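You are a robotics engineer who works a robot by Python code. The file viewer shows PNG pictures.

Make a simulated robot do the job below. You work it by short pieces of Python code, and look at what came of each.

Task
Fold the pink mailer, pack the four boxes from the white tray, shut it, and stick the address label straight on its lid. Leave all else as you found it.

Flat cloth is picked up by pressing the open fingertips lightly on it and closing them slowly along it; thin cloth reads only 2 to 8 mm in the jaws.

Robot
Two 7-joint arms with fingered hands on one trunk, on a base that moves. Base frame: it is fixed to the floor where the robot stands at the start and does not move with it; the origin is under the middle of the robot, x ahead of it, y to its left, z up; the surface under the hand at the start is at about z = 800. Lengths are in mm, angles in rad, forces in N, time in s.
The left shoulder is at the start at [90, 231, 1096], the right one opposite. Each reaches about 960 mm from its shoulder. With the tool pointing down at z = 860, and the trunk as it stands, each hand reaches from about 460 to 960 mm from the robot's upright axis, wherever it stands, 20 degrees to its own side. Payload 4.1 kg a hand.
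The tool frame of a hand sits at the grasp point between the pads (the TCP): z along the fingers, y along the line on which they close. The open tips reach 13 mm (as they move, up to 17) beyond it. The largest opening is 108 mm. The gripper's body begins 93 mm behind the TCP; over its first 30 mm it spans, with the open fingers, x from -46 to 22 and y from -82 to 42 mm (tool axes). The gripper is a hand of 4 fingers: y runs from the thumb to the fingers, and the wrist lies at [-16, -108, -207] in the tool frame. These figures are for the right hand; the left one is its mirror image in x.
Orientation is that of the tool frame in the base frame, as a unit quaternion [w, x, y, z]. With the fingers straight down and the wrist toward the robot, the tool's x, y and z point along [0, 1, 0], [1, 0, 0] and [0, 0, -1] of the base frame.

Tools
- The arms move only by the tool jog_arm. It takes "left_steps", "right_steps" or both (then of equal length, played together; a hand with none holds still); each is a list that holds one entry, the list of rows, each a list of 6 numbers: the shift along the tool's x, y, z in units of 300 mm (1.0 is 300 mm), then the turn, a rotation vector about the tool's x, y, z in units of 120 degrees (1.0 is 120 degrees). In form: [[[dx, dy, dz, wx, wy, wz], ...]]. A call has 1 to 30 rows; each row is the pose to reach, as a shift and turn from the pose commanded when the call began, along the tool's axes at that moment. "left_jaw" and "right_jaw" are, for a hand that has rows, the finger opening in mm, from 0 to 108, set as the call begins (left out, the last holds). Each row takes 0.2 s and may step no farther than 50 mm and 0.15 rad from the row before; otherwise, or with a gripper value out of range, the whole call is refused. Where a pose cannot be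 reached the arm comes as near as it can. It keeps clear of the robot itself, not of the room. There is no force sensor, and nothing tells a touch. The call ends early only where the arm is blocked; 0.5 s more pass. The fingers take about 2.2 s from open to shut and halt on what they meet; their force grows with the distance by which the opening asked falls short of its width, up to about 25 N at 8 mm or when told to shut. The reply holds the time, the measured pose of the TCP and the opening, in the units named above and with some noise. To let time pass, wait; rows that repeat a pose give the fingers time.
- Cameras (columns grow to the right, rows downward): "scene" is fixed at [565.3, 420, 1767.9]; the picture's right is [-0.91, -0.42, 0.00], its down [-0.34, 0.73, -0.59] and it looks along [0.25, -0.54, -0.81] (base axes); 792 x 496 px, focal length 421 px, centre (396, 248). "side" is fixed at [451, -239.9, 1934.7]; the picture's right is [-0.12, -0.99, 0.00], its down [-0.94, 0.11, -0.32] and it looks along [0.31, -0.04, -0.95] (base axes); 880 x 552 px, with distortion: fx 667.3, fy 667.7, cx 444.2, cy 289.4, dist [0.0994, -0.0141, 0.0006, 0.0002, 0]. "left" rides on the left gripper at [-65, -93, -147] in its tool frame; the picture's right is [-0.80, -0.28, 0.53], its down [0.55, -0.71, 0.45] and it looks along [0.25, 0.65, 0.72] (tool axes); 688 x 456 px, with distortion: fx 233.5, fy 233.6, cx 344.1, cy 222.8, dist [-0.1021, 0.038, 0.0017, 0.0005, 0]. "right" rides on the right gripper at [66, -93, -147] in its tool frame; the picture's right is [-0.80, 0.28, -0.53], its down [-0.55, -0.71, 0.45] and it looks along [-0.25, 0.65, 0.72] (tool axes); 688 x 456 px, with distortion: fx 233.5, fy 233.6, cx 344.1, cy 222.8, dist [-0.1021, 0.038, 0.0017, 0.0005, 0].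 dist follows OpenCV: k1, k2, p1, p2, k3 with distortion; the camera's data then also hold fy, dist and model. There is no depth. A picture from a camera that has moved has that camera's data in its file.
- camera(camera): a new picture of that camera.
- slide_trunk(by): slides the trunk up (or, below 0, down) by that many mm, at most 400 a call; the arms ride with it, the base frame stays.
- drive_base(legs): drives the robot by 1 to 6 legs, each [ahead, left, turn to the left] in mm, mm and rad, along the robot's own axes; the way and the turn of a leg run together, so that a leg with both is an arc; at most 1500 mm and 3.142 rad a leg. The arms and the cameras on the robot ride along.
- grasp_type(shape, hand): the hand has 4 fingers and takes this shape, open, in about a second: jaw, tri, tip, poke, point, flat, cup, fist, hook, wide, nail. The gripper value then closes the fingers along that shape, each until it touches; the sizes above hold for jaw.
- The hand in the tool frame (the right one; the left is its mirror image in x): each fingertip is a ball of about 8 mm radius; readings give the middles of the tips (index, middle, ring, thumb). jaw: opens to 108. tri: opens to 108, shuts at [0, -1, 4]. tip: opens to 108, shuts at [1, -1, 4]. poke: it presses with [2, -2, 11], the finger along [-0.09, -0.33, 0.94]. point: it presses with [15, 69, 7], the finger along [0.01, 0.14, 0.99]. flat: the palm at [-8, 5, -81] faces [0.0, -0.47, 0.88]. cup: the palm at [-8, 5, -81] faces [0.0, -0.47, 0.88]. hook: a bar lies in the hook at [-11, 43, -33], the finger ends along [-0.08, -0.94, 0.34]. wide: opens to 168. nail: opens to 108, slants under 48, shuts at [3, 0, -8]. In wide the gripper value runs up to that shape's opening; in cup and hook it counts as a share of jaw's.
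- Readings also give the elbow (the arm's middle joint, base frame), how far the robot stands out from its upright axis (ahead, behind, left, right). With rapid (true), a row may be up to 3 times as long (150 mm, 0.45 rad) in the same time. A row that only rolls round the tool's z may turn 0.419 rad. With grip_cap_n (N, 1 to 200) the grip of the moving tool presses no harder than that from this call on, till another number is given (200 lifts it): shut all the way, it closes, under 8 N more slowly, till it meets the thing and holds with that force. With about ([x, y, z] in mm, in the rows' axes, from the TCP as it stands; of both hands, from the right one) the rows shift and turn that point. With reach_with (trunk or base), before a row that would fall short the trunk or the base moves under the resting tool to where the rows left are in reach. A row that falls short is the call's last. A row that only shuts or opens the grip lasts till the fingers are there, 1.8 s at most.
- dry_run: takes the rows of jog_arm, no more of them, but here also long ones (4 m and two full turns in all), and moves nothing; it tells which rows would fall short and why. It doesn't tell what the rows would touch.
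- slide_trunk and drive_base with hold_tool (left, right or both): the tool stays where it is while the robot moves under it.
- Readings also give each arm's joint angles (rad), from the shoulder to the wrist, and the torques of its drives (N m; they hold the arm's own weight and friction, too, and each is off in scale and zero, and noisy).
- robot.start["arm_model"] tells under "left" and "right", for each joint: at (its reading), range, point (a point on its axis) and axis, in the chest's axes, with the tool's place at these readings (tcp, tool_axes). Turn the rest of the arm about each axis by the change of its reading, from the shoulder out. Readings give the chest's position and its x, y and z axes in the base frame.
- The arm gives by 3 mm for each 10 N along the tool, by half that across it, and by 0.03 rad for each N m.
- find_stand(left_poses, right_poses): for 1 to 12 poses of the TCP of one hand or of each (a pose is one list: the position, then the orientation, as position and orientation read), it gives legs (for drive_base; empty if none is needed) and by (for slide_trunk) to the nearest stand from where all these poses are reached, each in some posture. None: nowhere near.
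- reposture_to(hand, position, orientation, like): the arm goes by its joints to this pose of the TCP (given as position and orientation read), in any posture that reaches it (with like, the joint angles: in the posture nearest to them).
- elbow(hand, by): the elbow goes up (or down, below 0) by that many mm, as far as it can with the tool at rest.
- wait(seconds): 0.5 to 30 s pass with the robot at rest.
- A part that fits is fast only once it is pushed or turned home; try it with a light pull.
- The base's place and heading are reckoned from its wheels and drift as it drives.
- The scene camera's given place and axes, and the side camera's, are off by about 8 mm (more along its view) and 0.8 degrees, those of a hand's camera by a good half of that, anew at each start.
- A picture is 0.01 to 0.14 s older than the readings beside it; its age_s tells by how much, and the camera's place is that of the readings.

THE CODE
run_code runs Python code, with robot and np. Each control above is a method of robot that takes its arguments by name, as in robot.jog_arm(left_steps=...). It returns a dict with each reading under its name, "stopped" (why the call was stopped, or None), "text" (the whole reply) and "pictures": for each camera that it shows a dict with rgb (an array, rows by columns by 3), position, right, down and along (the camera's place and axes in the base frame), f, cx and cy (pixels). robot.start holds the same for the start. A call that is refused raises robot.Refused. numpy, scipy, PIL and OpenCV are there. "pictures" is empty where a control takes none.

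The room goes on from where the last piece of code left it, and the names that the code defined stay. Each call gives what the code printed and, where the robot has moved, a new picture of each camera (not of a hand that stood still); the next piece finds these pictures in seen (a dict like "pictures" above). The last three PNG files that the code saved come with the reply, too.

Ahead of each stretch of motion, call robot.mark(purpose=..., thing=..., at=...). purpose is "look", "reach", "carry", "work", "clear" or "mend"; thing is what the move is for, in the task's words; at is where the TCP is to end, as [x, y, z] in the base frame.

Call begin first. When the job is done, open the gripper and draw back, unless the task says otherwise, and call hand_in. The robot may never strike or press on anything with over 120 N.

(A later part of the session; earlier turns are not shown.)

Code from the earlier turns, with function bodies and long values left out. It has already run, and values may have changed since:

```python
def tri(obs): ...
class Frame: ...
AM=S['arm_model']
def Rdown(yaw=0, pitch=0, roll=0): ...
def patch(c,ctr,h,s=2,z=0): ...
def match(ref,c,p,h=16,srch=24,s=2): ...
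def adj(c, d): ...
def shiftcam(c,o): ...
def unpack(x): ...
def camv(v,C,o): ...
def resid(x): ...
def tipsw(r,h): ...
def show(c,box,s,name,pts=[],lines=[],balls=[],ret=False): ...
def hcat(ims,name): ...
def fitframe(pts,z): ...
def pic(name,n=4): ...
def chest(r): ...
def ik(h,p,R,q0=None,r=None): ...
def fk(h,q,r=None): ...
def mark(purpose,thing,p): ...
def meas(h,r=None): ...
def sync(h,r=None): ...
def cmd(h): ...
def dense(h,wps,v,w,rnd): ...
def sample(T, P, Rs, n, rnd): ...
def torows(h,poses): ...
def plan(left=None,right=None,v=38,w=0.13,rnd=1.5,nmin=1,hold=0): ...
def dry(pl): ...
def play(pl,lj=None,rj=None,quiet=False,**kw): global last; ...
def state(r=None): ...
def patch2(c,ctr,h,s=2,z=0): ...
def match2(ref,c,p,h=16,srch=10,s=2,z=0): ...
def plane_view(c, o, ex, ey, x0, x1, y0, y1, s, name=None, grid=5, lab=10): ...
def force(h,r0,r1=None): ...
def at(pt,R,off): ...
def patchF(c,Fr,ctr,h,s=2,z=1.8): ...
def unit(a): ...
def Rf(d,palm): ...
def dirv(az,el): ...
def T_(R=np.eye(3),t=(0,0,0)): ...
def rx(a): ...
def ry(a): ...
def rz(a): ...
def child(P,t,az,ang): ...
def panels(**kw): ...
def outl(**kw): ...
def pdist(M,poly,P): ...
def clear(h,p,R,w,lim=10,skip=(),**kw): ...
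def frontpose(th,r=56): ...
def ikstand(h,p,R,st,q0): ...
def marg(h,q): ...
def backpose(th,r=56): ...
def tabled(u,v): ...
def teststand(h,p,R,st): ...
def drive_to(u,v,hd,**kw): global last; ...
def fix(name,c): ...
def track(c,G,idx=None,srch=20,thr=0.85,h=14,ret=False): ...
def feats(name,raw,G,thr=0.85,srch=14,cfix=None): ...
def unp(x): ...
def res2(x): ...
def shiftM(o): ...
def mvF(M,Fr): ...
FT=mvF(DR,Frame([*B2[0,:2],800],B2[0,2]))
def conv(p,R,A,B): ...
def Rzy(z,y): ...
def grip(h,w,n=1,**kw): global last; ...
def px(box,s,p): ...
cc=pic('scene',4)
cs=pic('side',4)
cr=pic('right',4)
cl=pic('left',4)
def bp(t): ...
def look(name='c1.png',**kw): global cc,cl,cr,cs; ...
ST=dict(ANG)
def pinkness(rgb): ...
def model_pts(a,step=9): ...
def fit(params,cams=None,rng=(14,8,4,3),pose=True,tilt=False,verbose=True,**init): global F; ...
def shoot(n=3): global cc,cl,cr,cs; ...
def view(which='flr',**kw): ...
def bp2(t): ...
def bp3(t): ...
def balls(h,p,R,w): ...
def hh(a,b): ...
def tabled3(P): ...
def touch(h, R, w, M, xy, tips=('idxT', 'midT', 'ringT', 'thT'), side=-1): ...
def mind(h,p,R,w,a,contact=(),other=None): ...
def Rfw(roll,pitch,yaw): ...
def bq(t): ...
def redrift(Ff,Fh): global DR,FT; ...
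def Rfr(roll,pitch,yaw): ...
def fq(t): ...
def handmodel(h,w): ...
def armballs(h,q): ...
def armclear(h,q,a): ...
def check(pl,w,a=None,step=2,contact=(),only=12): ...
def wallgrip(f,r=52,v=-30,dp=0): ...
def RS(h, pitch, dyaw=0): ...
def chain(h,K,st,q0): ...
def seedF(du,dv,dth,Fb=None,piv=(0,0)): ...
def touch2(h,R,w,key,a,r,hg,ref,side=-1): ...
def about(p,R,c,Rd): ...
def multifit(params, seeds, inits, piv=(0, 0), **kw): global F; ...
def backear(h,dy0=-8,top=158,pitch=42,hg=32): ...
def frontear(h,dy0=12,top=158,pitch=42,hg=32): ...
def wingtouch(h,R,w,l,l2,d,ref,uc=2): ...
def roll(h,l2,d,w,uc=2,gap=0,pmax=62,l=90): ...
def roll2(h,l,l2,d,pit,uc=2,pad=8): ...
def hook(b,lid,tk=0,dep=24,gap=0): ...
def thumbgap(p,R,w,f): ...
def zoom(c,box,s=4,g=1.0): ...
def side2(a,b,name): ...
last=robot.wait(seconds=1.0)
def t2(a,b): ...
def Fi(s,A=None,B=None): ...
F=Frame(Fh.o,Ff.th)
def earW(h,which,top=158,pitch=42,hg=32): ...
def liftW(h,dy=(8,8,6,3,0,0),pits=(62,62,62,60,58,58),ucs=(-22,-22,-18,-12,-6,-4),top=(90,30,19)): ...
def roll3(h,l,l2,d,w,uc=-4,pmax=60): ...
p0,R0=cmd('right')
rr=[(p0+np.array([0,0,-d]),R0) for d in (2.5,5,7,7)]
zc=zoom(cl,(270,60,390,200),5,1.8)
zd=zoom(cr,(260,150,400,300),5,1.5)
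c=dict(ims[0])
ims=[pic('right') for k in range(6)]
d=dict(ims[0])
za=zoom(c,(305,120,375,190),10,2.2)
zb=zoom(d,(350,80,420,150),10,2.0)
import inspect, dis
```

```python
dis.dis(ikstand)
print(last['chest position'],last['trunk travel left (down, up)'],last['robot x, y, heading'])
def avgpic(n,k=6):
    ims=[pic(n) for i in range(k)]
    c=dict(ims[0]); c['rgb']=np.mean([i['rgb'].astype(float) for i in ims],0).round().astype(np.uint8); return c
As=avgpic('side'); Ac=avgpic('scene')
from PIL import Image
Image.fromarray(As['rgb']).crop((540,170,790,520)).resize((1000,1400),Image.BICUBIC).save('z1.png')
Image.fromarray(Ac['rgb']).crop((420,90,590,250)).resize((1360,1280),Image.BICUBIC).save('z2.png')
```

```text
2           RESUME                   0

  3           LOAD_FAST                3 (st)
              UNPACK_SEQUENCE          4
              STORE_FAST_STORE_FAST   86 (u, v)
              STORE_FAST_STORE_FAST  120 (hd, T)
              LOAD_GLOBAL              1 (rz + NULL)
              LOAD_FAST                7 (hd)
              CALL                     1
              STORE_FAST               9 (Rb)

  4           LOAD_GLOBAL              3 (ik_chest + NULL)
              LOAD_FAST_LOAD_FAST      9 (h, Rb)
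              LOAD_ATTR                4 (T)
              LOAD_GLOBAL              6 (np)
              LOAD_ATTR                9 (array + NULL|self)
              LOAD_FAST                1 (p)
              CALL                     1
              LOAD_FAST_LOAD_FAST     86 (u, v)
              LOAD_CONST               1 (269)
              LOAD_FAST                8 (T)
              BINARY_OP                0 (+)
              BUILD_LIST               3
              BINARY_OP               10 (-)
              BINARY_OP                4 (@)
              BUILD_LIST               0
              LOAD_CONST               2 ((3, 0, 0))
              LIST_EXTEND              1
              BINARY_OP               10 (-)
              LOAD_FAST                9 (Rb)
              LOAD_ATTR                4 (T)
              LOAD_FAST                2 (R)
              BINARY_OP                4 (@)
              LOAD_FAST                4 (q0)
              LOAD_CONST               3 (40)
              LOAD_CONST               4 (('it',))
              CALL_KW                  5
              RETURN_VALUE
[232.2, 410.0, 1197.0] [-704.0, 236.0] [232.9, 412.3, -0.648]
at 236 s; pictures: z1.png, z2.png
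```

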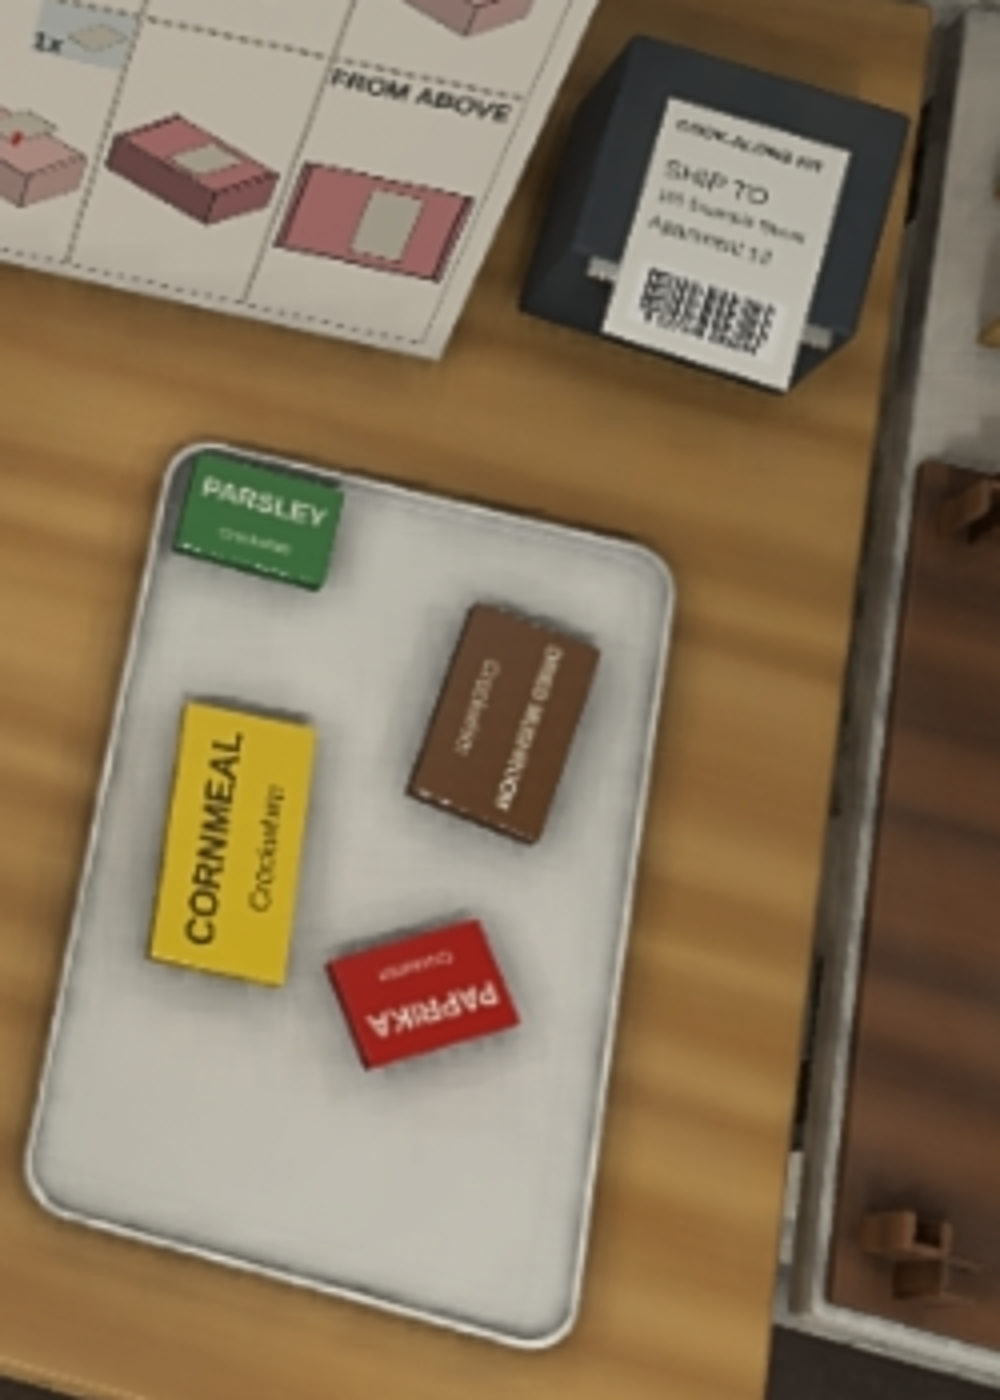

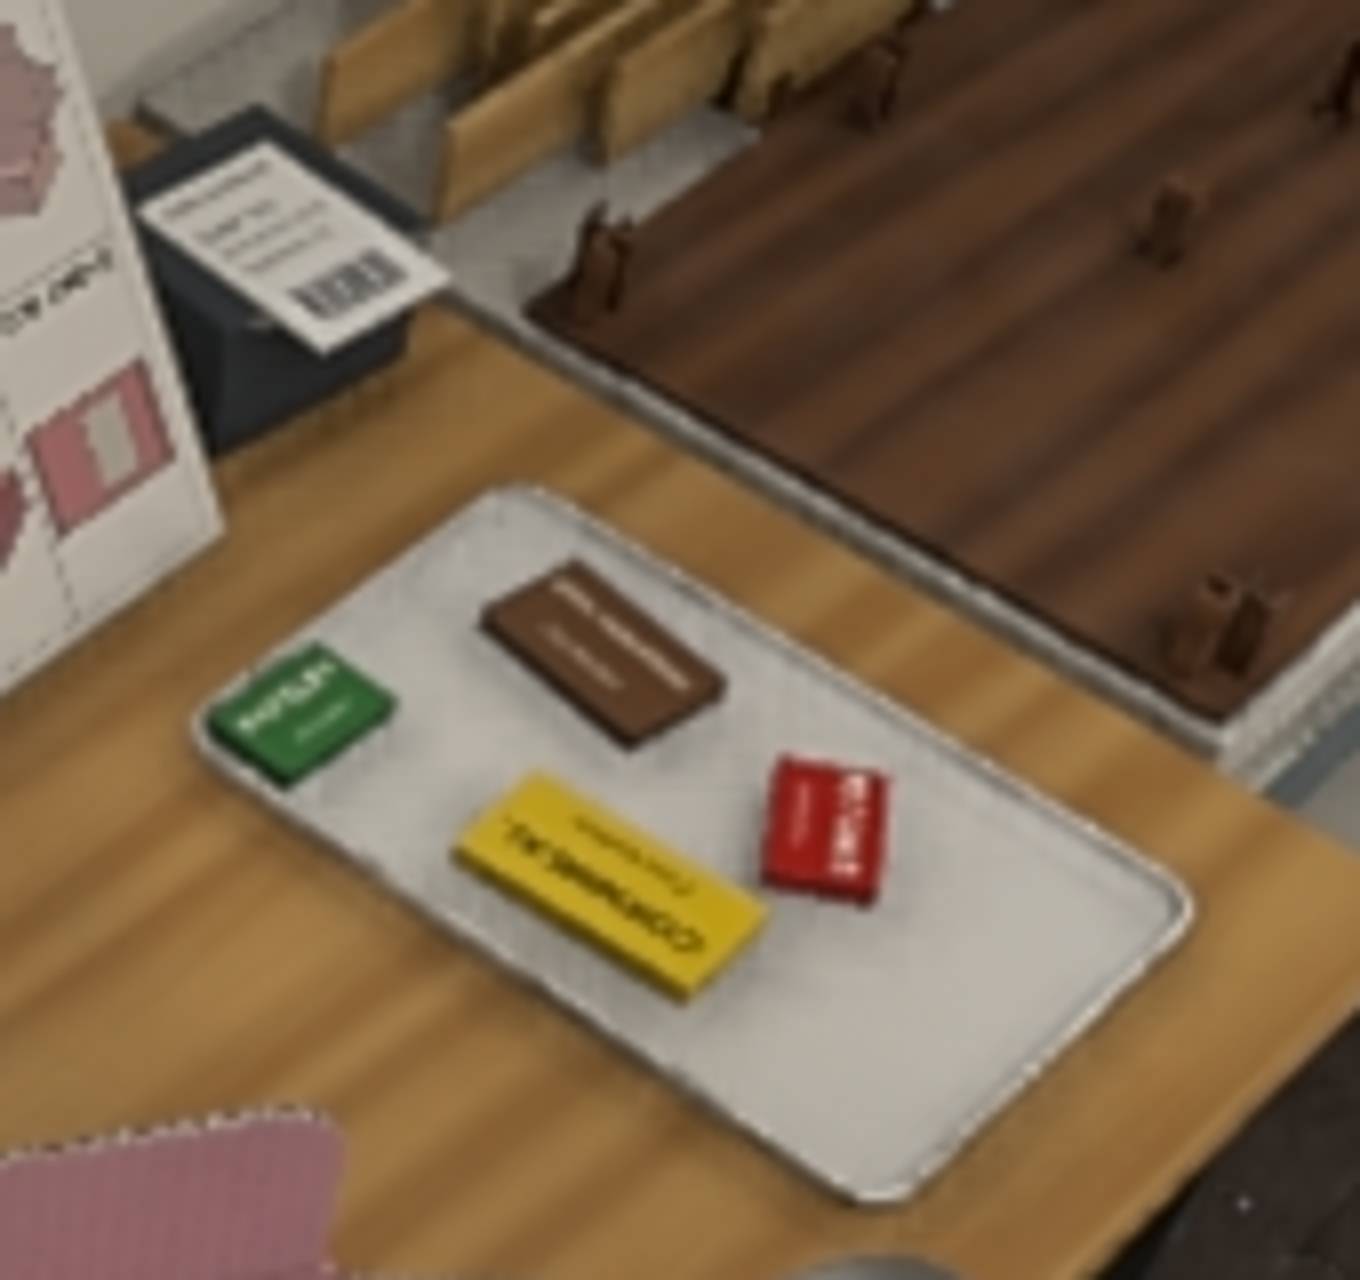

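```python
def sp(x,y): return (540+x/4-0.5,170+y/4-0.5)
def cp(x,y): return (420+x/8-0.5,90+y/8-0.5)
OBS={'corn':([(188,700),(318,725),(284,988),(152,958)],[(453,843),(535,772),(772,912),(690,986)]),
'mush':([(473,603),(603,650),(538,840),(410,790)],[(482,608),(577,558),(728,682),(632,735)]),
'papr':([(335,952),(481,918),(520,1022),(372,1065)],[(765,872),(781,757),(890,768),(875,888)]),
'pars':([(197,452),(345,483),(324,582),(178,545)],[(210,712),(322,643),(398,698),(288,770)]),
'label':([(670,98),(851,151),(789,391),(603,331)],[(138,211),(269,140),(453,276),(325,354)]),
'disp':([(910,118),(520,310)],[(258,102),(218,462)]),
'tray':([(183,455),(662,558),(562,1338),(40,1203)],[(196,722),(520,487),(1187,912),(872,1196)])}
IT={}
for k,(a,b) in OBS.items():
    P=[]
    for x,y in zip(a,b):
        o=tri([(As,sp(*x)),(Ac,cp(*y))])
        P.append(FT.l(o[0])); 
        print(k,np.round(P[-1],1),o[1:])
    P=np.array(P); IT[k]=P
    if len(P)==4:
        e1=(P[1]-P[0]+P[2]-P[3])/2; e2=(P[0]-P[3]+P[1]-P[2])/2
        print('  centre',np.round(P.mean(0),1),'size',np.round([np.linalg.norm(e1[:2]),np.linalg.norm(e2[:2])],1),'hd',np.round([np.degrees(np.arctan2(e1[1],e1[0]))+90,np.degrees(np.arctan2(e2[1],e2[0]))],1))
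```

```text
corn [  90.6 -607.6   13.3] ([array([0. , 0.3]), array([-0.1, -0.1])],)
corn [  94.1 -663.2   10.7] ([array([0. , 0.6]), array([-0.3, -0.2])],)
corn [ -18.  -667.5   13.6] ([array([-0. , -0.3]), array([0.1, 0.1])],)
corn [ -20.1 -612.8   15.8] ([array([-0. , -0.6]), array([0.3, 0.2])],)
  centre [  36.7 -637.8   13.4] size [ 55.3 111.5] hd [2.9 2.4]
mush [ 163.5 -716.1   16.4] ([array([-0. , -0.1]), array([0., 0.])],)
mush [ 158.2 -773.2   11.5] ([array([0. , 0.2]), array([-0.1, -0. ])],)
mush [  69.8 -758.6   11.9] ([array([0., 0.]), array([-0., -0.])],)
mush [  76.7 -703.8   14.7] ([array([-0. , -0.2]), array([0.1, 0.1])],)
  centre [ 117.  -737.9   13.6] size [56.3 88.6] hd [-6.2 -8.7]
papr [   0.5 -686.6    9. ] ([array([0. , 1.2]), array([-0.6, -0.3])],)
papr [  31.3 -741.6    9.7] ([array([0. , 0.4]), array([-0.2, -0.1])],)
papr [  -6.8 -760.5   17.2] ([array([-0. , -0.5]), array([0.2, 0.1])],)
papr [ -38.6 -706.9   13.1] ([array([-0. , -0.7]), array([0.3, 0.2])],)
  centre [  -3.4 -723.9   12.2] size [62.6 43.2] hd [30.  26.9]
pars [ 200.7 -589.7   17.4] ([array([0. , 0.1]), array([-0., -0.])],)
pars [ 201.1 -655.7   13.4] ([array([0. , 1.9]), array([-0.8, -0.6])],)
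pars [ 157.1 -654.4   12.5] ([array([0. , 0.4]), array([-0.2, -0.1])],)
pars [ 158.4 -589.9   14.9] ([array([-0. , -0.5]), array([0.2, 0.2])],)
  centre [ 179.3 -622.5   14.5] size [65.2 43.1] hd [-0.4 -0.7]
label [ 388.4 -746.4   73.5] ([array([0. , 0.1]), array([-0.1, -0. ])],)
label [ 380.1 -821.5   76.3] ([array([0. , 0.2]), array([-0.1, -0. ])],)
label [ 268.3 -812.4   71.3] ([array([-0. , -0.3]), array([0.1, 0.1])],)
label [ 275.4 -736.3   69.6] ([array([0. , 0.5]), array([-0.2, -0.2])],)
  centre [ 328.  -779.2   72.7] size [ 76.  112.8] hd [-5.8 -4.9]
disp [ 405.4 -845.    70.9] ([array([ 0. , -0.2]), array([0.1, 0.1])],)
disp [ 308.3 -718.     3.1] ([array([0. , 0.5]), array([-0.2, -0.1])],)
tray [ 200.7 -584.1   14.3] ([array([-0. , -0.9]), array([0.4, 0.3])],)
tray [ 204.5 -792.1   10.3] ([array([0. , 0.9]), array([-0.4, -0.3])],)
tray [-122.9 -799.2   -2.7] ([array([0.1, 0.8]), array([-0.4, -0.2])],)
tray [-124.4 -588.6    5.4] ([array([-0. , -1.8]), array([0.9, 0.5])],)
  centre [  39.5 -691.     6.8] size [209.3 326.3] hd [0.7 1. ]
at 236 s; pictures: none, as the robot has not moved
```

```python
qR=np.array(last['right_joint angles']); qL=np.array(last['left_joint angles'])
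print(ikstand('right',*conv(*cmd('right'),F,FT),(-675,72,-16,130),qR))
print([np.round(j['range'],2) for j in AM['right']['joints']] if isinstance(AM['right'],dict) and 'joints' in AM['right'] else AM['right'])
def tst(st,B):
    B=np.array([B[0],B[1],0.])
    K=[('hold',B+[-14,-121,30],RS('right',0)),('up',B+[-14,-150,130],RS('right',0)),
       ('corn',[37,-638,12],RS('right',0,2)),('mush',[117,-738,12],RS('right',0,-8)),('papr',[-3,-724,12],RS('right',0,28)),('papr2',[-3,-724,12],Rdown(28)),('pars',[179,-622,12],RS('right',0)),('pars2',[179,-622,12],Rdown(0)),
       ('pl1',B+[-10,40,14],RS('right',0)),('pl2',B+[-10,-40,14],RS('right',0)),('pl3',B+[-10,0,26],Rdown(0)),
       ('fl0',B+[76+70,-165,140],Rzy(dirv(90,-15),[1,0,0])),('fl1',B+[76,-115,140],Rzy(dirv(90,-15),[1,0,0])),('fl2',B+[70,-65,140],Rzy(dirv(90,-15),[1,0,0])),('fl3',B+[70,-85,140],Rzy(dirv(50,-15),dirv(-40,0))),
       ('tk0',B+[90,0,290],Rdown(0,30)),('tk1',B+[-100,0,120],Rdown(0,30)),('tk2',B+[-60,0,90],Rdown(0,20))]
    q=qR.copy(); out=[]
    for n,p,R in K:
        o=ikstand('right',p,R,st,q); q=o[0]; out.append('%s %.1f/%.2f'%(n,float(np.max(o[1])),marg('right',q)))
    print(st,B,'\n  ',' | '.join(out))
tst((-545,-340,0,130),(30,-340))
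tst((-545,-340,0,130),(60,-340))
tst((-545,-340,0,60),(60,-340))
tst((-545,-420,0,130),(60,-350))
```

```text
(array([ 0.75,  1.  , -1.  ,  2.02,  1.31, -0.9 , -0.26]), np.float64(0.0004585922468187465), np.float64(2.969870732553647e-07))
{'at': [0.02566, 1.41825, 0.43197, 2.26928, 1.3446, -1.50412, 0.63495], 'range': [[-1.15192, 2.96706], [-0.40143, 2.56563], [-2.56563, 2.56563], [0.03491, 2.51327], [-2.86234, 2.86234], [-2.00713, 2.00713], [-3.00197, 3.00197]], 'point': [[66.2, -163.8, 0.8], [66.8, -237.4, 1.0], [68.1, -351.0, -16.3], [99.5, -617.7, -42.7], [189.7, -580.1, 8.3], [372.9, -499.5, 129.1], [406.3, -499.6, 85.4]], 'axis': [[-0.0011, -0.9548, 0.2972], [-0.9996, -0.0076, -0.028], [0.0117, -0.9886, -0.1501], [-0.4426, -0.1398, 0.8858], [0.6792, 0.5927, 0.4329], [0.4713, -0.8043, 0.3618], [0.6066, -0.0021, -0.795]], 'slides': [False, False, False, False, False, False, False], 'tcp': [482.4, -483.8, -77.2], 'tool_axes': [[0.0003, 1.0, -0.0025], [1.0, -0.0002, 0.006], [0.006, -0.0025, -1.0]]}
(-545, -340, 0, 130) [  30. -340.    0.] 
   hold 0.0/0.69 | up 0.0/0.60 | corn 0.0/0.88 | mush 0.0/0.51 | papr 0.0/0.72 | papr2 0.0/0.54 | pars 0.0/0.44 | pars2 0.0/0.92 | pl1 0.0/0.83 | pl2 0.0/0.75 | pl3 0.0/0.34 | fl0 0.0/1.00 | fl1 0.0/0.71 | fl2 0.0/0.69 | fl3 0.0/0.49 | tk0 0.0/0.26 | tk1 0.0/0.40 | tk2 0.0/0.37
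(-545, -340, 0, 130) [  60. -340.    0.] 
   hold 0.0/0.80 | up 0.0/0.71 | corn 0.0/0.88 | mush 0.0/0.51 | papr 0.0/0.72 | papr2 0.0/0.54 | pars 0.0/0.44 | pars2 0.0/0.92 | pl1 0.0/0.95 | pl2 0.0/0.87 | pl3 0.0/0.41 | fl0 0.0/0.97 | fl1 0.0/0.81 | fl2 0.0/0.78 | fl3 0.0/0.48 | tk0 0.0/0.33 | tk1 0.0/0.43 | tk2 0.0/0.41
(-545, -340, 0, 60) [  60. -340.    0.] 
   hold 0.0/0.73 | up 0.0/0.69 | corn 0.0/0.82 | mush 0.0/0.48 | papr 0.0/0.64 | papr2 0.0/0.45 | pars 0.0/0.58 | pars2 0.0/0.87 | pl1 0.0/0.86 | pl2 0.0/0.78 | pl3 0.0/0.43 | fl0 0.0/0.93 | fl1 0.0/0.71 | fl2 0.0/0.69 | fl3 0.0/0.54 | tk0 0.0/0.27 | tk1 0.0/0.33 | tk2 0.0/0.28
(-545, -420, 0, 130) [  60. -350.    0.] 
   hold 0.0/0.82 | up 0.0/0.71 | corn 0.0/0.82 | mush 0.0/0.62 | papr 0.0/0.59 | papr2 0.0/0.46 | pars 0.0/0.56 | pars2 0.0/0.83 | pl1 0.0/0.81 | pl2 0.0/0.94 | pl3 0.0/0.39 | fl0 0.0/1.04 | fl1 0.0/0.81 | fl2 0.0/0.81 | fl3 0.0/0.41 | tk0 0.0/0.33 | tk1 0.0/0.32 | tk2 0.0/0.33
at 236 s; pictures: none, as the robot has not moved
```

```python
def Rup(hd,pit):  # palm up, fingers along heading hd pitched down by pit
    return Rzy(dirv(hd,-pit),dirv(hd,-pit-90))
def Rpd(hd,pit):
    return Rzy(dirv(hd,-pit),dirv(hd,-pit+90))
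def best(h,p,R,st,n=25):
    rg=np.array(AM[h]['range']); res=[]
    rs=np.random.RandomState(0)
    for i in range(n):
        q0=rg[:,0]+(rg[:,1]-rg[:,0])*(0.15+0.7*rs.rand(7))
        o=ikstand(h,p,R,st,q0)
        if o[1]<1 and o[2]<0.01: res.append((marg(h,o[0]),o[0]))
    res.sort(key=lambda a:-a[0]); return res
for st in [(-545,-340,0,130),(-545,-400,0,130),(-545,-400,0,0)]:
  for nm,p,R in [('lab up',[282,-775,73],Rup(-5,0)),('lab dn',[282,-775,73],Rpd(-5,30)),('put up',[10,-340,115],Rup(0,18)),('put dn',[10,-340,125],Rpd(0,30))]:
    r=best('right',p,R,st)
    print(st,nm,[(round(m,2),np.round(q,1).tolist()) for m,q in r[:3]])
```

```text
(-545, -340, 0, 130) lab up [(np.float64(0.89), [0.6, 0.9, -0.9, 1.4, 0.3, -0.7, -2.1]), (np.float64(0.89), [0.7, 0.9, -1.0, 1.4, 0.3, -0.6, -2.0]), (np.float64(0.89), [0.7, 1.0, -1.0, 1.4, 0.3, -0.6, -1.9])]
(-545, -340, 0, 130) lab dn [(np.float64(0.75), [0.4, 0.7, -0.3, 1.4, 2.1, 0.3, -1.3]), (np.float64(0.67), [0.4, 0.3, 0.1, 1.2, 0.2, 0.0, 0.1]), (np.float64(0.67), [0.4, 0.3, 0.2, 1.3, 0.6, -0.1, -0.4])]
(-545, -340, 0, 130) put up [(np.float64(0.65), [1.7, 0.5, -1.7, 1.9, -2.2, 1.3, 2.0]), (np.float64(0.51), [1.5, 0.5, -1.5, 2.0, -2.3, 1.5, 1.8]), (np.float64(0.38), [1.3, 0.5, -1.7, 2.2, 0.6, -1.6, -1.1])]
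(-545, -340, 0, 130) put dn [(np.float64(0.68), [0.3, 0.3, -1.1, 1.9, -1.3, -1.2, 1.4]), (np.float64(0.65), [0.2, 0.2, -1.0, 1.9, -1.3, -1.1, 1.4]), (np.float64(0.64), [0.2, 0.2, -1.0, 1.9, -1.3, -1.1, 1.4])]
(-545, -400, 0, 130) lab up [(np.float64(0.94), [0.8, 0.9, -1.2, 1.4, 0.2, -0.7, -1.8]), (np.float64(0.94), [0.8, 0.9, -1.1, 1.4, 0.2, -0.7, -1.8]), (np.float64(0.94), [0.8, 0.9, -1.2, 1.4, 0.2, -0.7, -1.7])]
(-545, -400, 0, 130) lab dn [(np.float64(0.64), [0.5, 0.7, -0.4, 1.4, 2.2, 0.4, -1.4]), (np.float64(0.52), [0.4, 0.1, 0.2, 1.2, -0.0, 0.0, 0.1]), (np.float64(0.51), [0.5, 0.1, 0.2, 1.1, -0.5, 0.1, 0.5])]
(-545, -400, 0, 130) put up [(np.float64(0.7), [1.7, 0.3, -1.8, 1.8, -2.1, 1.3, 2.0]), (np.float64(0.55), [1.5, 0.3, -1.5, 1.8, -2.2, 1.5, 1.9]), (np.float64(0.49), [1.5, 0.4, -1.8, 2.1, 0.7, -1.5, -0.9])]
(-545, -400, 0, 130) put dn [(np.float64(0.55), [0.4, 0.2, -1.1, 1.8, -1.3, -1.3, 1.4]), (np.float64(0.54), [0.3, 0.1, -1.1, 1.7, -1.3, -1.2, 1.4]), (np.float64(0.52), [0.5, 0.2, -1.3, 1.8, -1.1, -1.5, 1.5])]
(-545, -400, 0, 0) lab up [(np.float64(0.95), [0.8, 1.0, -0.9, 1.7, 0.5, -1.0, -2.0]), (np.float64(0.95), [0.9, 1.0, -1.0, 1.7, 0.5, -1.0, -2.0]), (np.float64(0.95), [0.9, 1.1, -1.1, 1.7, 0.5, -0.9, -1.9])]
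(-545, -400, 0, 0) lab dn [(np.float64(0.86), [0.5, 0.6, -0.2, 1.4, -0.9, -0.3, 1.5]), (np.float64(0.85), [0.5, 0.8, -0.5, 1.3, -1.0, -0.4, 1.9]), (np.float64(0.75), [0.5, 0.3, -0.0, 1.4, -0.5, -0.3, 0.8])]
(-545, -400, 0, 0) put up [(np.float64(0.76), [2.0, 0.4, -1.7, 1.8, -1.8, 1.2, 1.9]), (np.float64(0.55), [1.8, 0.5, -1.5, 1.9, -2.0, 1.5, 1.8]), (np.float64(0.38), [1.8, 0.5, -1.6, 2.2, 1.1, -1.5, -0.9])]
(-545, -400, 0, 0) put dn [(np.float64(0.46), [0.5, 0.1, -1.0, 2.0, -1.1, -1.4, 1.1]), (np.float64(0.46), [0.5, 0.1, -1.0, 2.0, -1.1, -1.4, 1.1]), (np.float64(0.44), [0.5, 0.0, -1.0, 2.0, -1.1, -1.3, 1.0])]
at 236 s; pictures: none, as the robot has not moved
```

```python
ST.update(r=90.5,r2=179.5,fr=90,br=90)
pL,RL=cmd('left'); pR,RR=cmd('right')
pl=plan(left=[(pL+[0,0,45],RL),(np.array([-16,56,108.]),RL),(np.array([-45,115,135.]),RS('left',0,8)),(np.array([-78,184,140.]),RS('left',0,16))],
        right=[(pR+[0,0,10],RR)],v=36)
print(len(pl['left'])); check(pl,{'left':60,'right':13},step=1,only=25)
r=dry(pl); print(r['text'][:100])
```

```text
9
l 0 [-10.  47.  17.] (0.8, 'thT-base') 
r 0 [ -14. -121.   23.] (-4.1, 'idxT-ri') 
l 1 [-11.  48.  47.] (11.8, 'th2-li') 
r 1 [ -14. -121.   24.] (-4.1, 'idxT-ri') 
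l 2 [-13.  52.  80.] (9.1, 'thT-li') 
r 2 [ -14. -121.   25.] (-4.1, 'idxT-ri') 
l 3 [-19.  63. 108.] (15.3, 'thT-li') 
r 3 [ -14. -121.   27.] (-4.1, 'idxT-ri') 
r 4 [ -14. -121.   28.] (-4.1, 'idxT-ri') 
r 5 [ -14. -121.   29.] (-4.1, 'idxT-ri') 
r 6 [ -14. -121.   31.] (-4.1, 'idxT-ri') 
r 7 [ -14. -121.   32.] (-4.1, 'idxT-ri') 
r 8 [ -14. -121.   32.] (-4.1, 'idxT-ri') 
rows 9 every row is in reach
left fingertips at the last pose, as now bent (base frame): [[757.0, 161.0, 935.0], [773.0, 150.0, 935.0], [786.0, 138.0, 939.0], [812.0, 213.0, 936.0]]
right fingertips at the last pose, as now bent (base frame): [[587.0, -37.0, 830.0], [599.0, -51.0, 831.0], [610.0, -65.0, 834.0], [576.0, -54.0, 832.0]]
every row is in reach
left fingertips at the last pose, as now bent (base frame): [[757.0, 161.0, 93
at 236 s; pictures: scene, side
```

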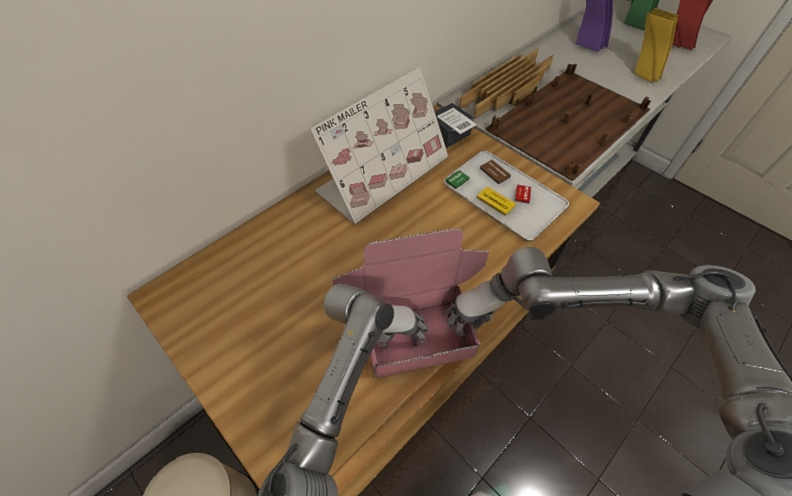

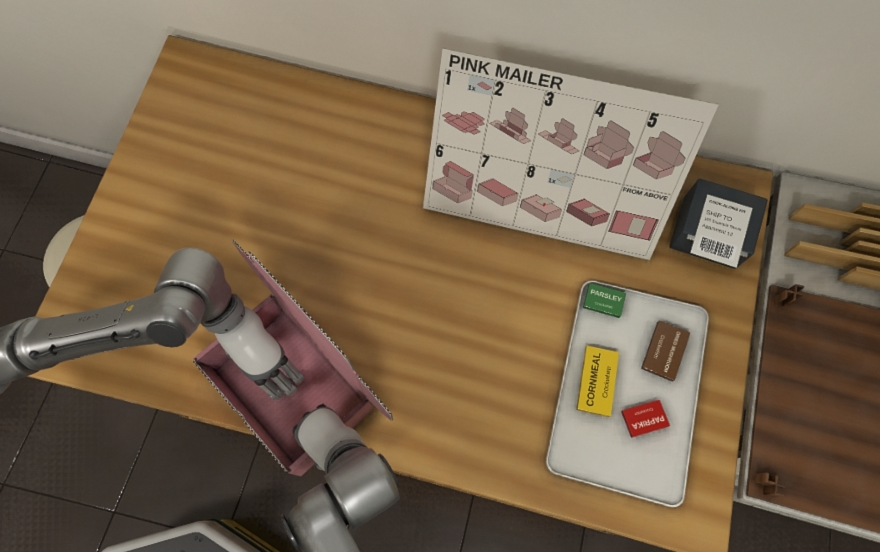

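```python
n=len(pl['left'])
pl['right']=[(pR+[0,0,min(10,4.0*(i+1))],RR) for i in range(n)]
mark('clear','pink mailer',pl['left'][-1][0])
play(pl,quiet=True); state()
Fb=F
# where the pinch will be after the drive
pt=FT.l(F.w(pl['right'][-1][0])); d=rz(16)[:3,:3]@(pt-np.array([-675,72,0])); pe=np.array([-548,-305,0])+d
print('pinch ends at',pe)
robot.mark(purpose='carry',thing='pink mailer',at=[float(x) for x in FT.w(pe)])
b0=np.array(last['robot x, y, heading'])
drive_to(-548,-305,0)
print(last['stopped']); b1=np.array(last['robot x, y, heading'])
# box frame rides along
dth=b1[2]-b0[2]; Rb=rz(np.degrees(dth))[:3,:3]
o=np.r_[b1[:2],0]+Rb@(np.array(F.w([0,0,0]))-np.r_[b0[:2],0])
print(F.o,F.th,o)
```

```text
left at [-77.34 184.86 139.7 ] off [ 0.66  0.86 -0.3 ] rot [ 0.22 -0.12 -0.23] w 59.9 
   q [ 0.72  0.73 -0.43  1.96  1.5  -1.57 -0.54] tq [20.2   8.04  7.5   6.   -0.39  0.55  0.25] 
   tips [[-9.3, 36.6, 4.0], [10.6, 38.0, 4.2], [28.0, 39.9, 0.6], [4.4, -38.7, 3.3]]
right at [ -11.02 -120.59   32.2 ] off [ 2.86  0.34 -0.3 ] rot [ 0.15 -0.31  0.04] w 12.3 
   q [ 0.76  1.02 -0.99  2.05  1.31 -0.91 -0.23] tq [17.32  9.28 10.22  4.61 -0.81  0.82  0.03] 
   tips [[8.6, 11.7, 3.6], [-9.9, 12.7, 2.3], [-27.9, 12.5, -1.2], [1.2, -7.7, 1.6]]
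pinch ends at [   9.96 -463.41   32.5 ]
None [-548.14 -312.14 -800.  ] 0.26084819243909246
None
[687.2   13.03 800.  ] -0.9244646312736294 [ 761.29 -245.39  800.  ]
at 242 s; pictures: scene, right, left, side
```

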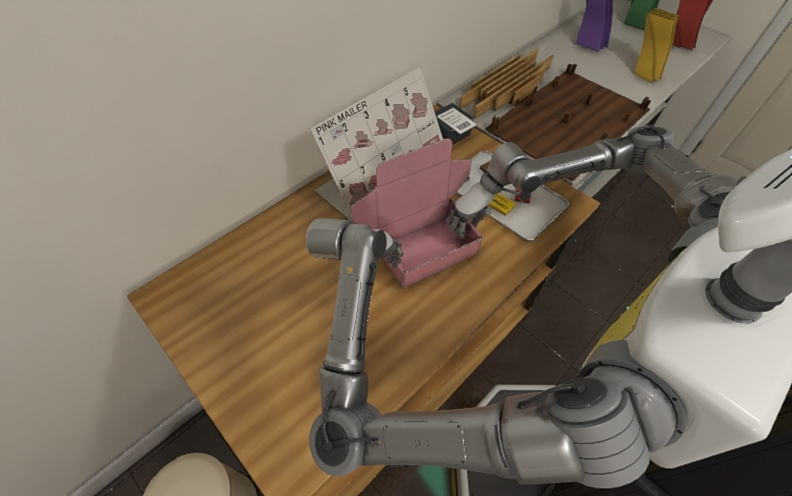

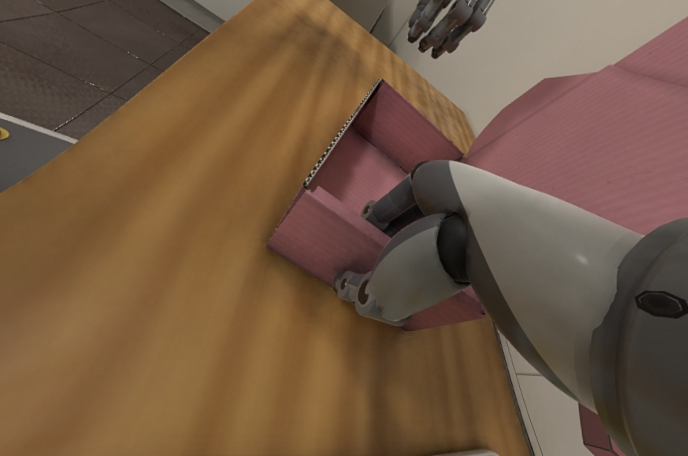

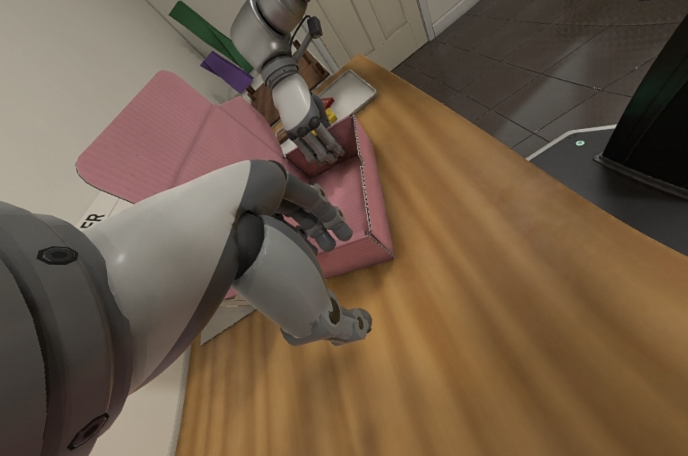

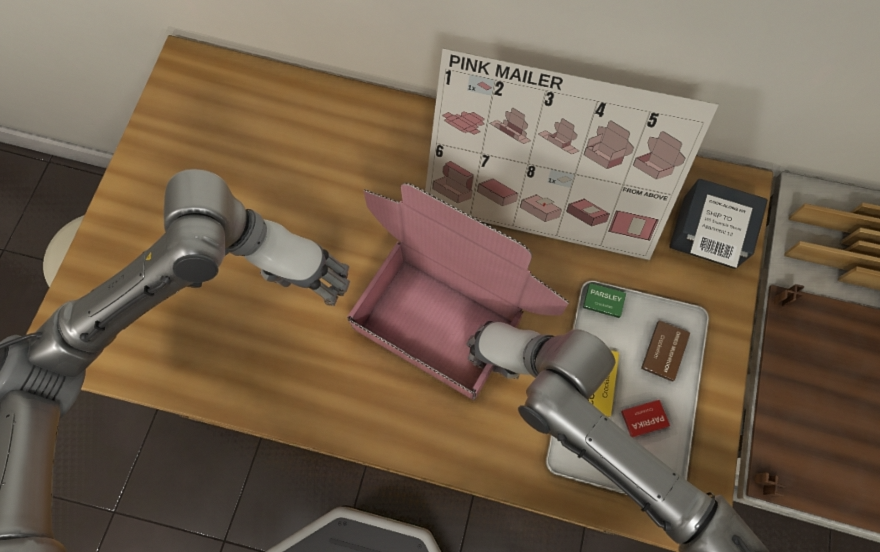

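```python
F=Frame(o,np.degrees(Fb.th+dth))
print(F.th,Fb.th+dth)
sync('left'); sync('right'); shoot()
dis.dis(redrift)
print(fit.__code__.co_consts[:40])
```

```text
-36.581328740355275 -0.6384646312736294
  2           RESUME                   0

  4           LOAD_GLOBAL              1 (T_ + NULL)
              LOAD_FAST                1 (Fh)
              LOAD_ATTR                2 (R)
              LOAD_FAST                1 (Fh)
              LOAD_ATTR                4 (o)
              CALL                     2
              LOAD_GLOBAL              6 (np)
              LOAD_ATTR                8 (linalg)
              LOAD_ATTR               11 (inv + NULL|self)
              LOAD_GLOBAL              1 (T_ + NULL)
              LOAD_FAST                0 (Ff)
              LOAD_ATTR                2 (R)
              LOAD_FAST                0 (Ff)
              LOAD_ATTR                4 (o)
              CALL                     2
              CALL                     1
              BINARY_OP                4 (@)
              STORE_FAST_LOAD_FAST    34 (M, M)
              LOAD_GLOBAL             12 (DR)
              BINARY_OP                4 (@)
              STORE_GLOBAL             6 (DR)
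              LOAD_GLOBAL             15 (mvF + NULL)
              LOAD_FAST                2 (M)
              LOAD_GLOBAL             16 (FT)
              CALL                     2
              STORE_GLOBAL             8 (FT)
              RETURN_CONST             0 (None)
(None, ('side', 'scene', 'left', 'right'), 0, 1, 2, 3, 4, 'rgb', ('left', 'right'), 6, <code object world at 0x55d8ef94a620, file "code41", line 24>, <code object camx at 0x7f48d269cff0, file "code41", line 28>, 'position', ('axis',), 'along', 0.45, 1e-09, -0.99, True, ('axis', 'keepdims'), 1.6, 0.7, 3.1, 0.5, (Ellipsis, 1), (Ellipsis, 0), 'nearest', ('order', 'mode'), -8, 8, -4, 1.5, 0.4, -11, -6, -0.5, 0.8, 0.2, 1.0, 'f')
at 242 s; pictures: none, as the robot has not moved
```

```python
F=Frame(o,Fb.th+dth)
sync('left'); sync('right'); shoot()
F0=F
fit(['f','b','lid','tuck'],cams=dict(left=cl,right=cr),tilt=True) if False else None
import inspect
try:
    fit(['f','b','lid','tuck'],cams=('left','right')); Fh=F
    fit([],cams=('side','scene')); Ff=F
except Exception as e:
    print('err',e)
F=Fh; state(); view()
```

```text
err 'tuple' object has no attribute 'items'
left at [127.25  61.07 138.1 ] off [0. 0. 0.] rot [0. 0. 0.] w 59.9 
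   q [ 0.72  0.73 -0.43  1.96  1.49 -1.57 -0.54] tq [19.23  8.8   7.73  5.61 -0.33  0.58  0.23] 
   tips [[-9.3, 36.6, 4.0], [10.6, 38.0, 4.2], [28.0, 39.9, 0.6], [4.4, -38.7, 3.3]]
right at [ 274.51 -212.92   34.6 ] off [0. 0. 0.] rot [0. 0. 0.] w 12.2 
   q [ 0.76  1.02 -0.99  2.06  1.31 -0.91 -0.23] tq [17.49  8.89 10.39  4.7  -0.82  0.8  -0.02] 
   tips [[8.6, 11.7, 3.6], [-10.1, 13.1, 3.0], [-27.9, 12.5, -1.2], [1.2, -7.7, 1.6]]
at 242 s; pictures: c1.png, c2.png, c3.png
```

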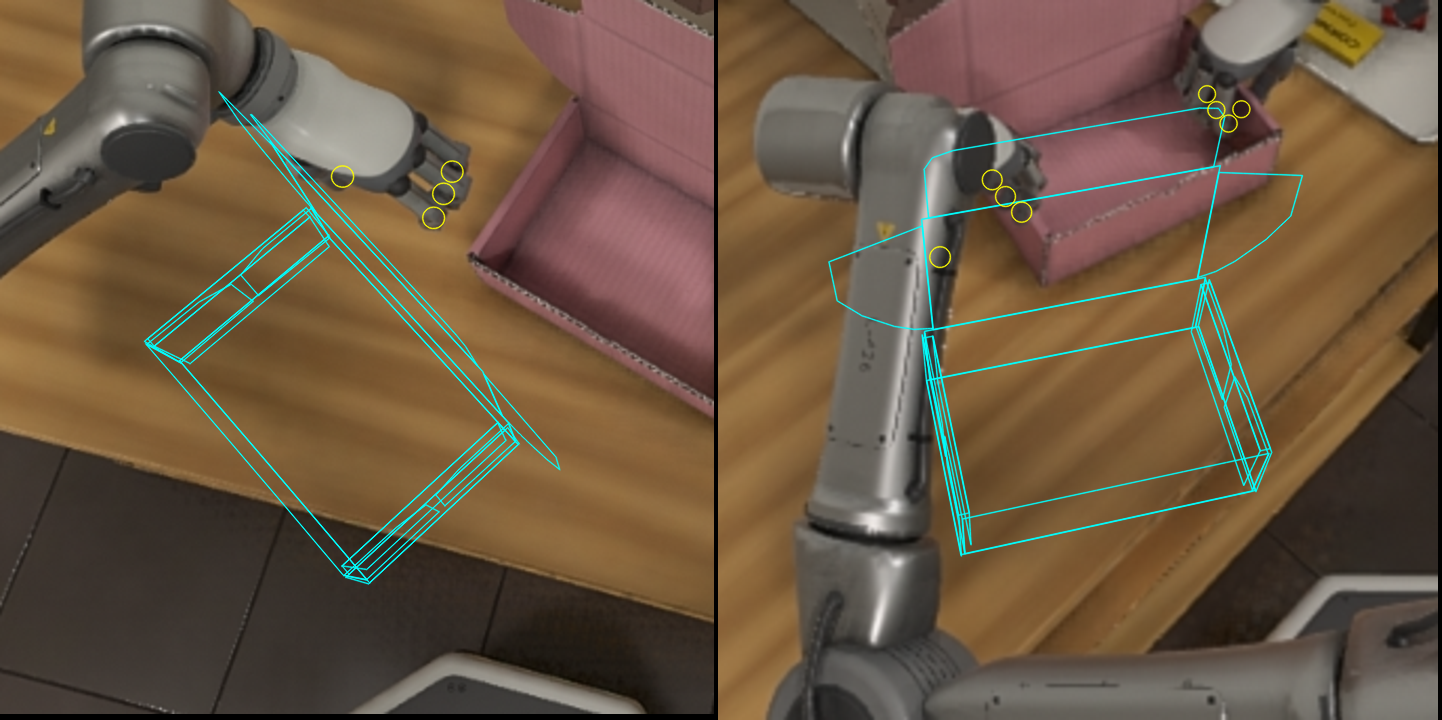

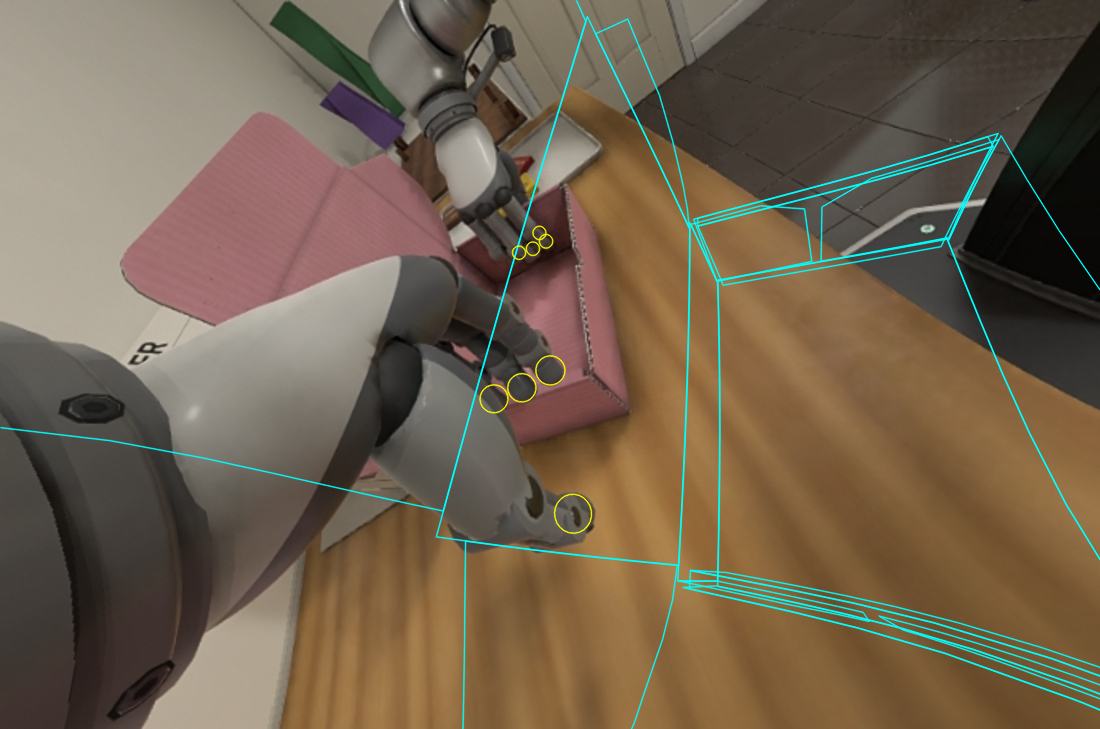

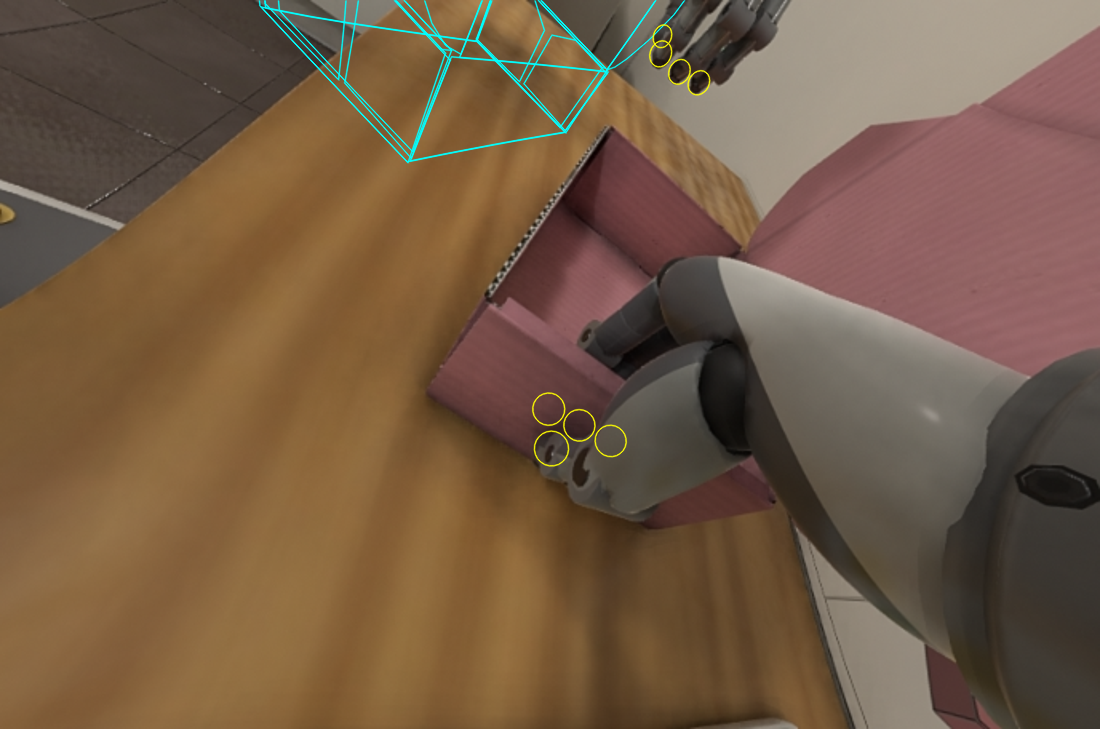

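```python
F=F0
fit(['f','b','lid','tuck'],cams=dict(left=cl,right=cr),tilt=True); Fh=F
fit([],cams=dict(side=cs,scene=cc),tilt=True); Ff=F
print(Fh.o,np.degrees(Fh.th),Ff.o,np.degrees(Ff.th))
F=Fh; state(); view()
```

```text
{'f': '92.7(0.3)', 'b': '82.2(0.4)', 'lid': '2.4(0.7)', 'tuck': '-0.7(1.1)'} shift [ 8.05  5.04 -0.35 -5.02 -3.4  -0.38] in table [  64.37 -350.83] -15.93 n [('left', 126), ('right', 83)] med 0.72
{} shift [-3.14  3.74 -0.25 -6.73 -4.63  0.32] in table [  62.38 -346.37] -16.19 n [('side', 144), ('scene', 131)] med 0.71
[ 770.76 -246.14  800.  ] -36.93534887181127 [ 770.49 -241.27  800.  ] -37.18946011854995
left at [-82.38 182.21 138.1 ] off [0. 0. 0.] rot [0. 0. 0.] w 59.9 
   q [ 0.72  0.73 -0.43  1.96  1.49 -1.57 -0.54] tq [19.23  8.8   7.73  5.61 -0.33  0.58  0.23] 
   tips [[-9.3, 36.6, 4.0], [10.6, 38.0, 4.2], [28.0, 39.9, 0.6], [4.4, -38.7, 3.3]]
right at [ -15.51 -121.58   34.6 ] off [0. 0. 0.] rot [0. 0. 0.] w 12.2 
   q [ 0.76  1.02 -0.99  2.06  1.31 -0.91 -0.23] tq [17.49  8.89 10.39  4.7  -0.82  0.8  -0.02] 
   tips [[8.6, 11.7, 3.6], [-10.1, 13.1, 3.0], [-27.9, 12.5, -1.2], [1.2, -7.7, 1.6]]
at 242 s; pictures: c1.png, c2.png, c3.png
```

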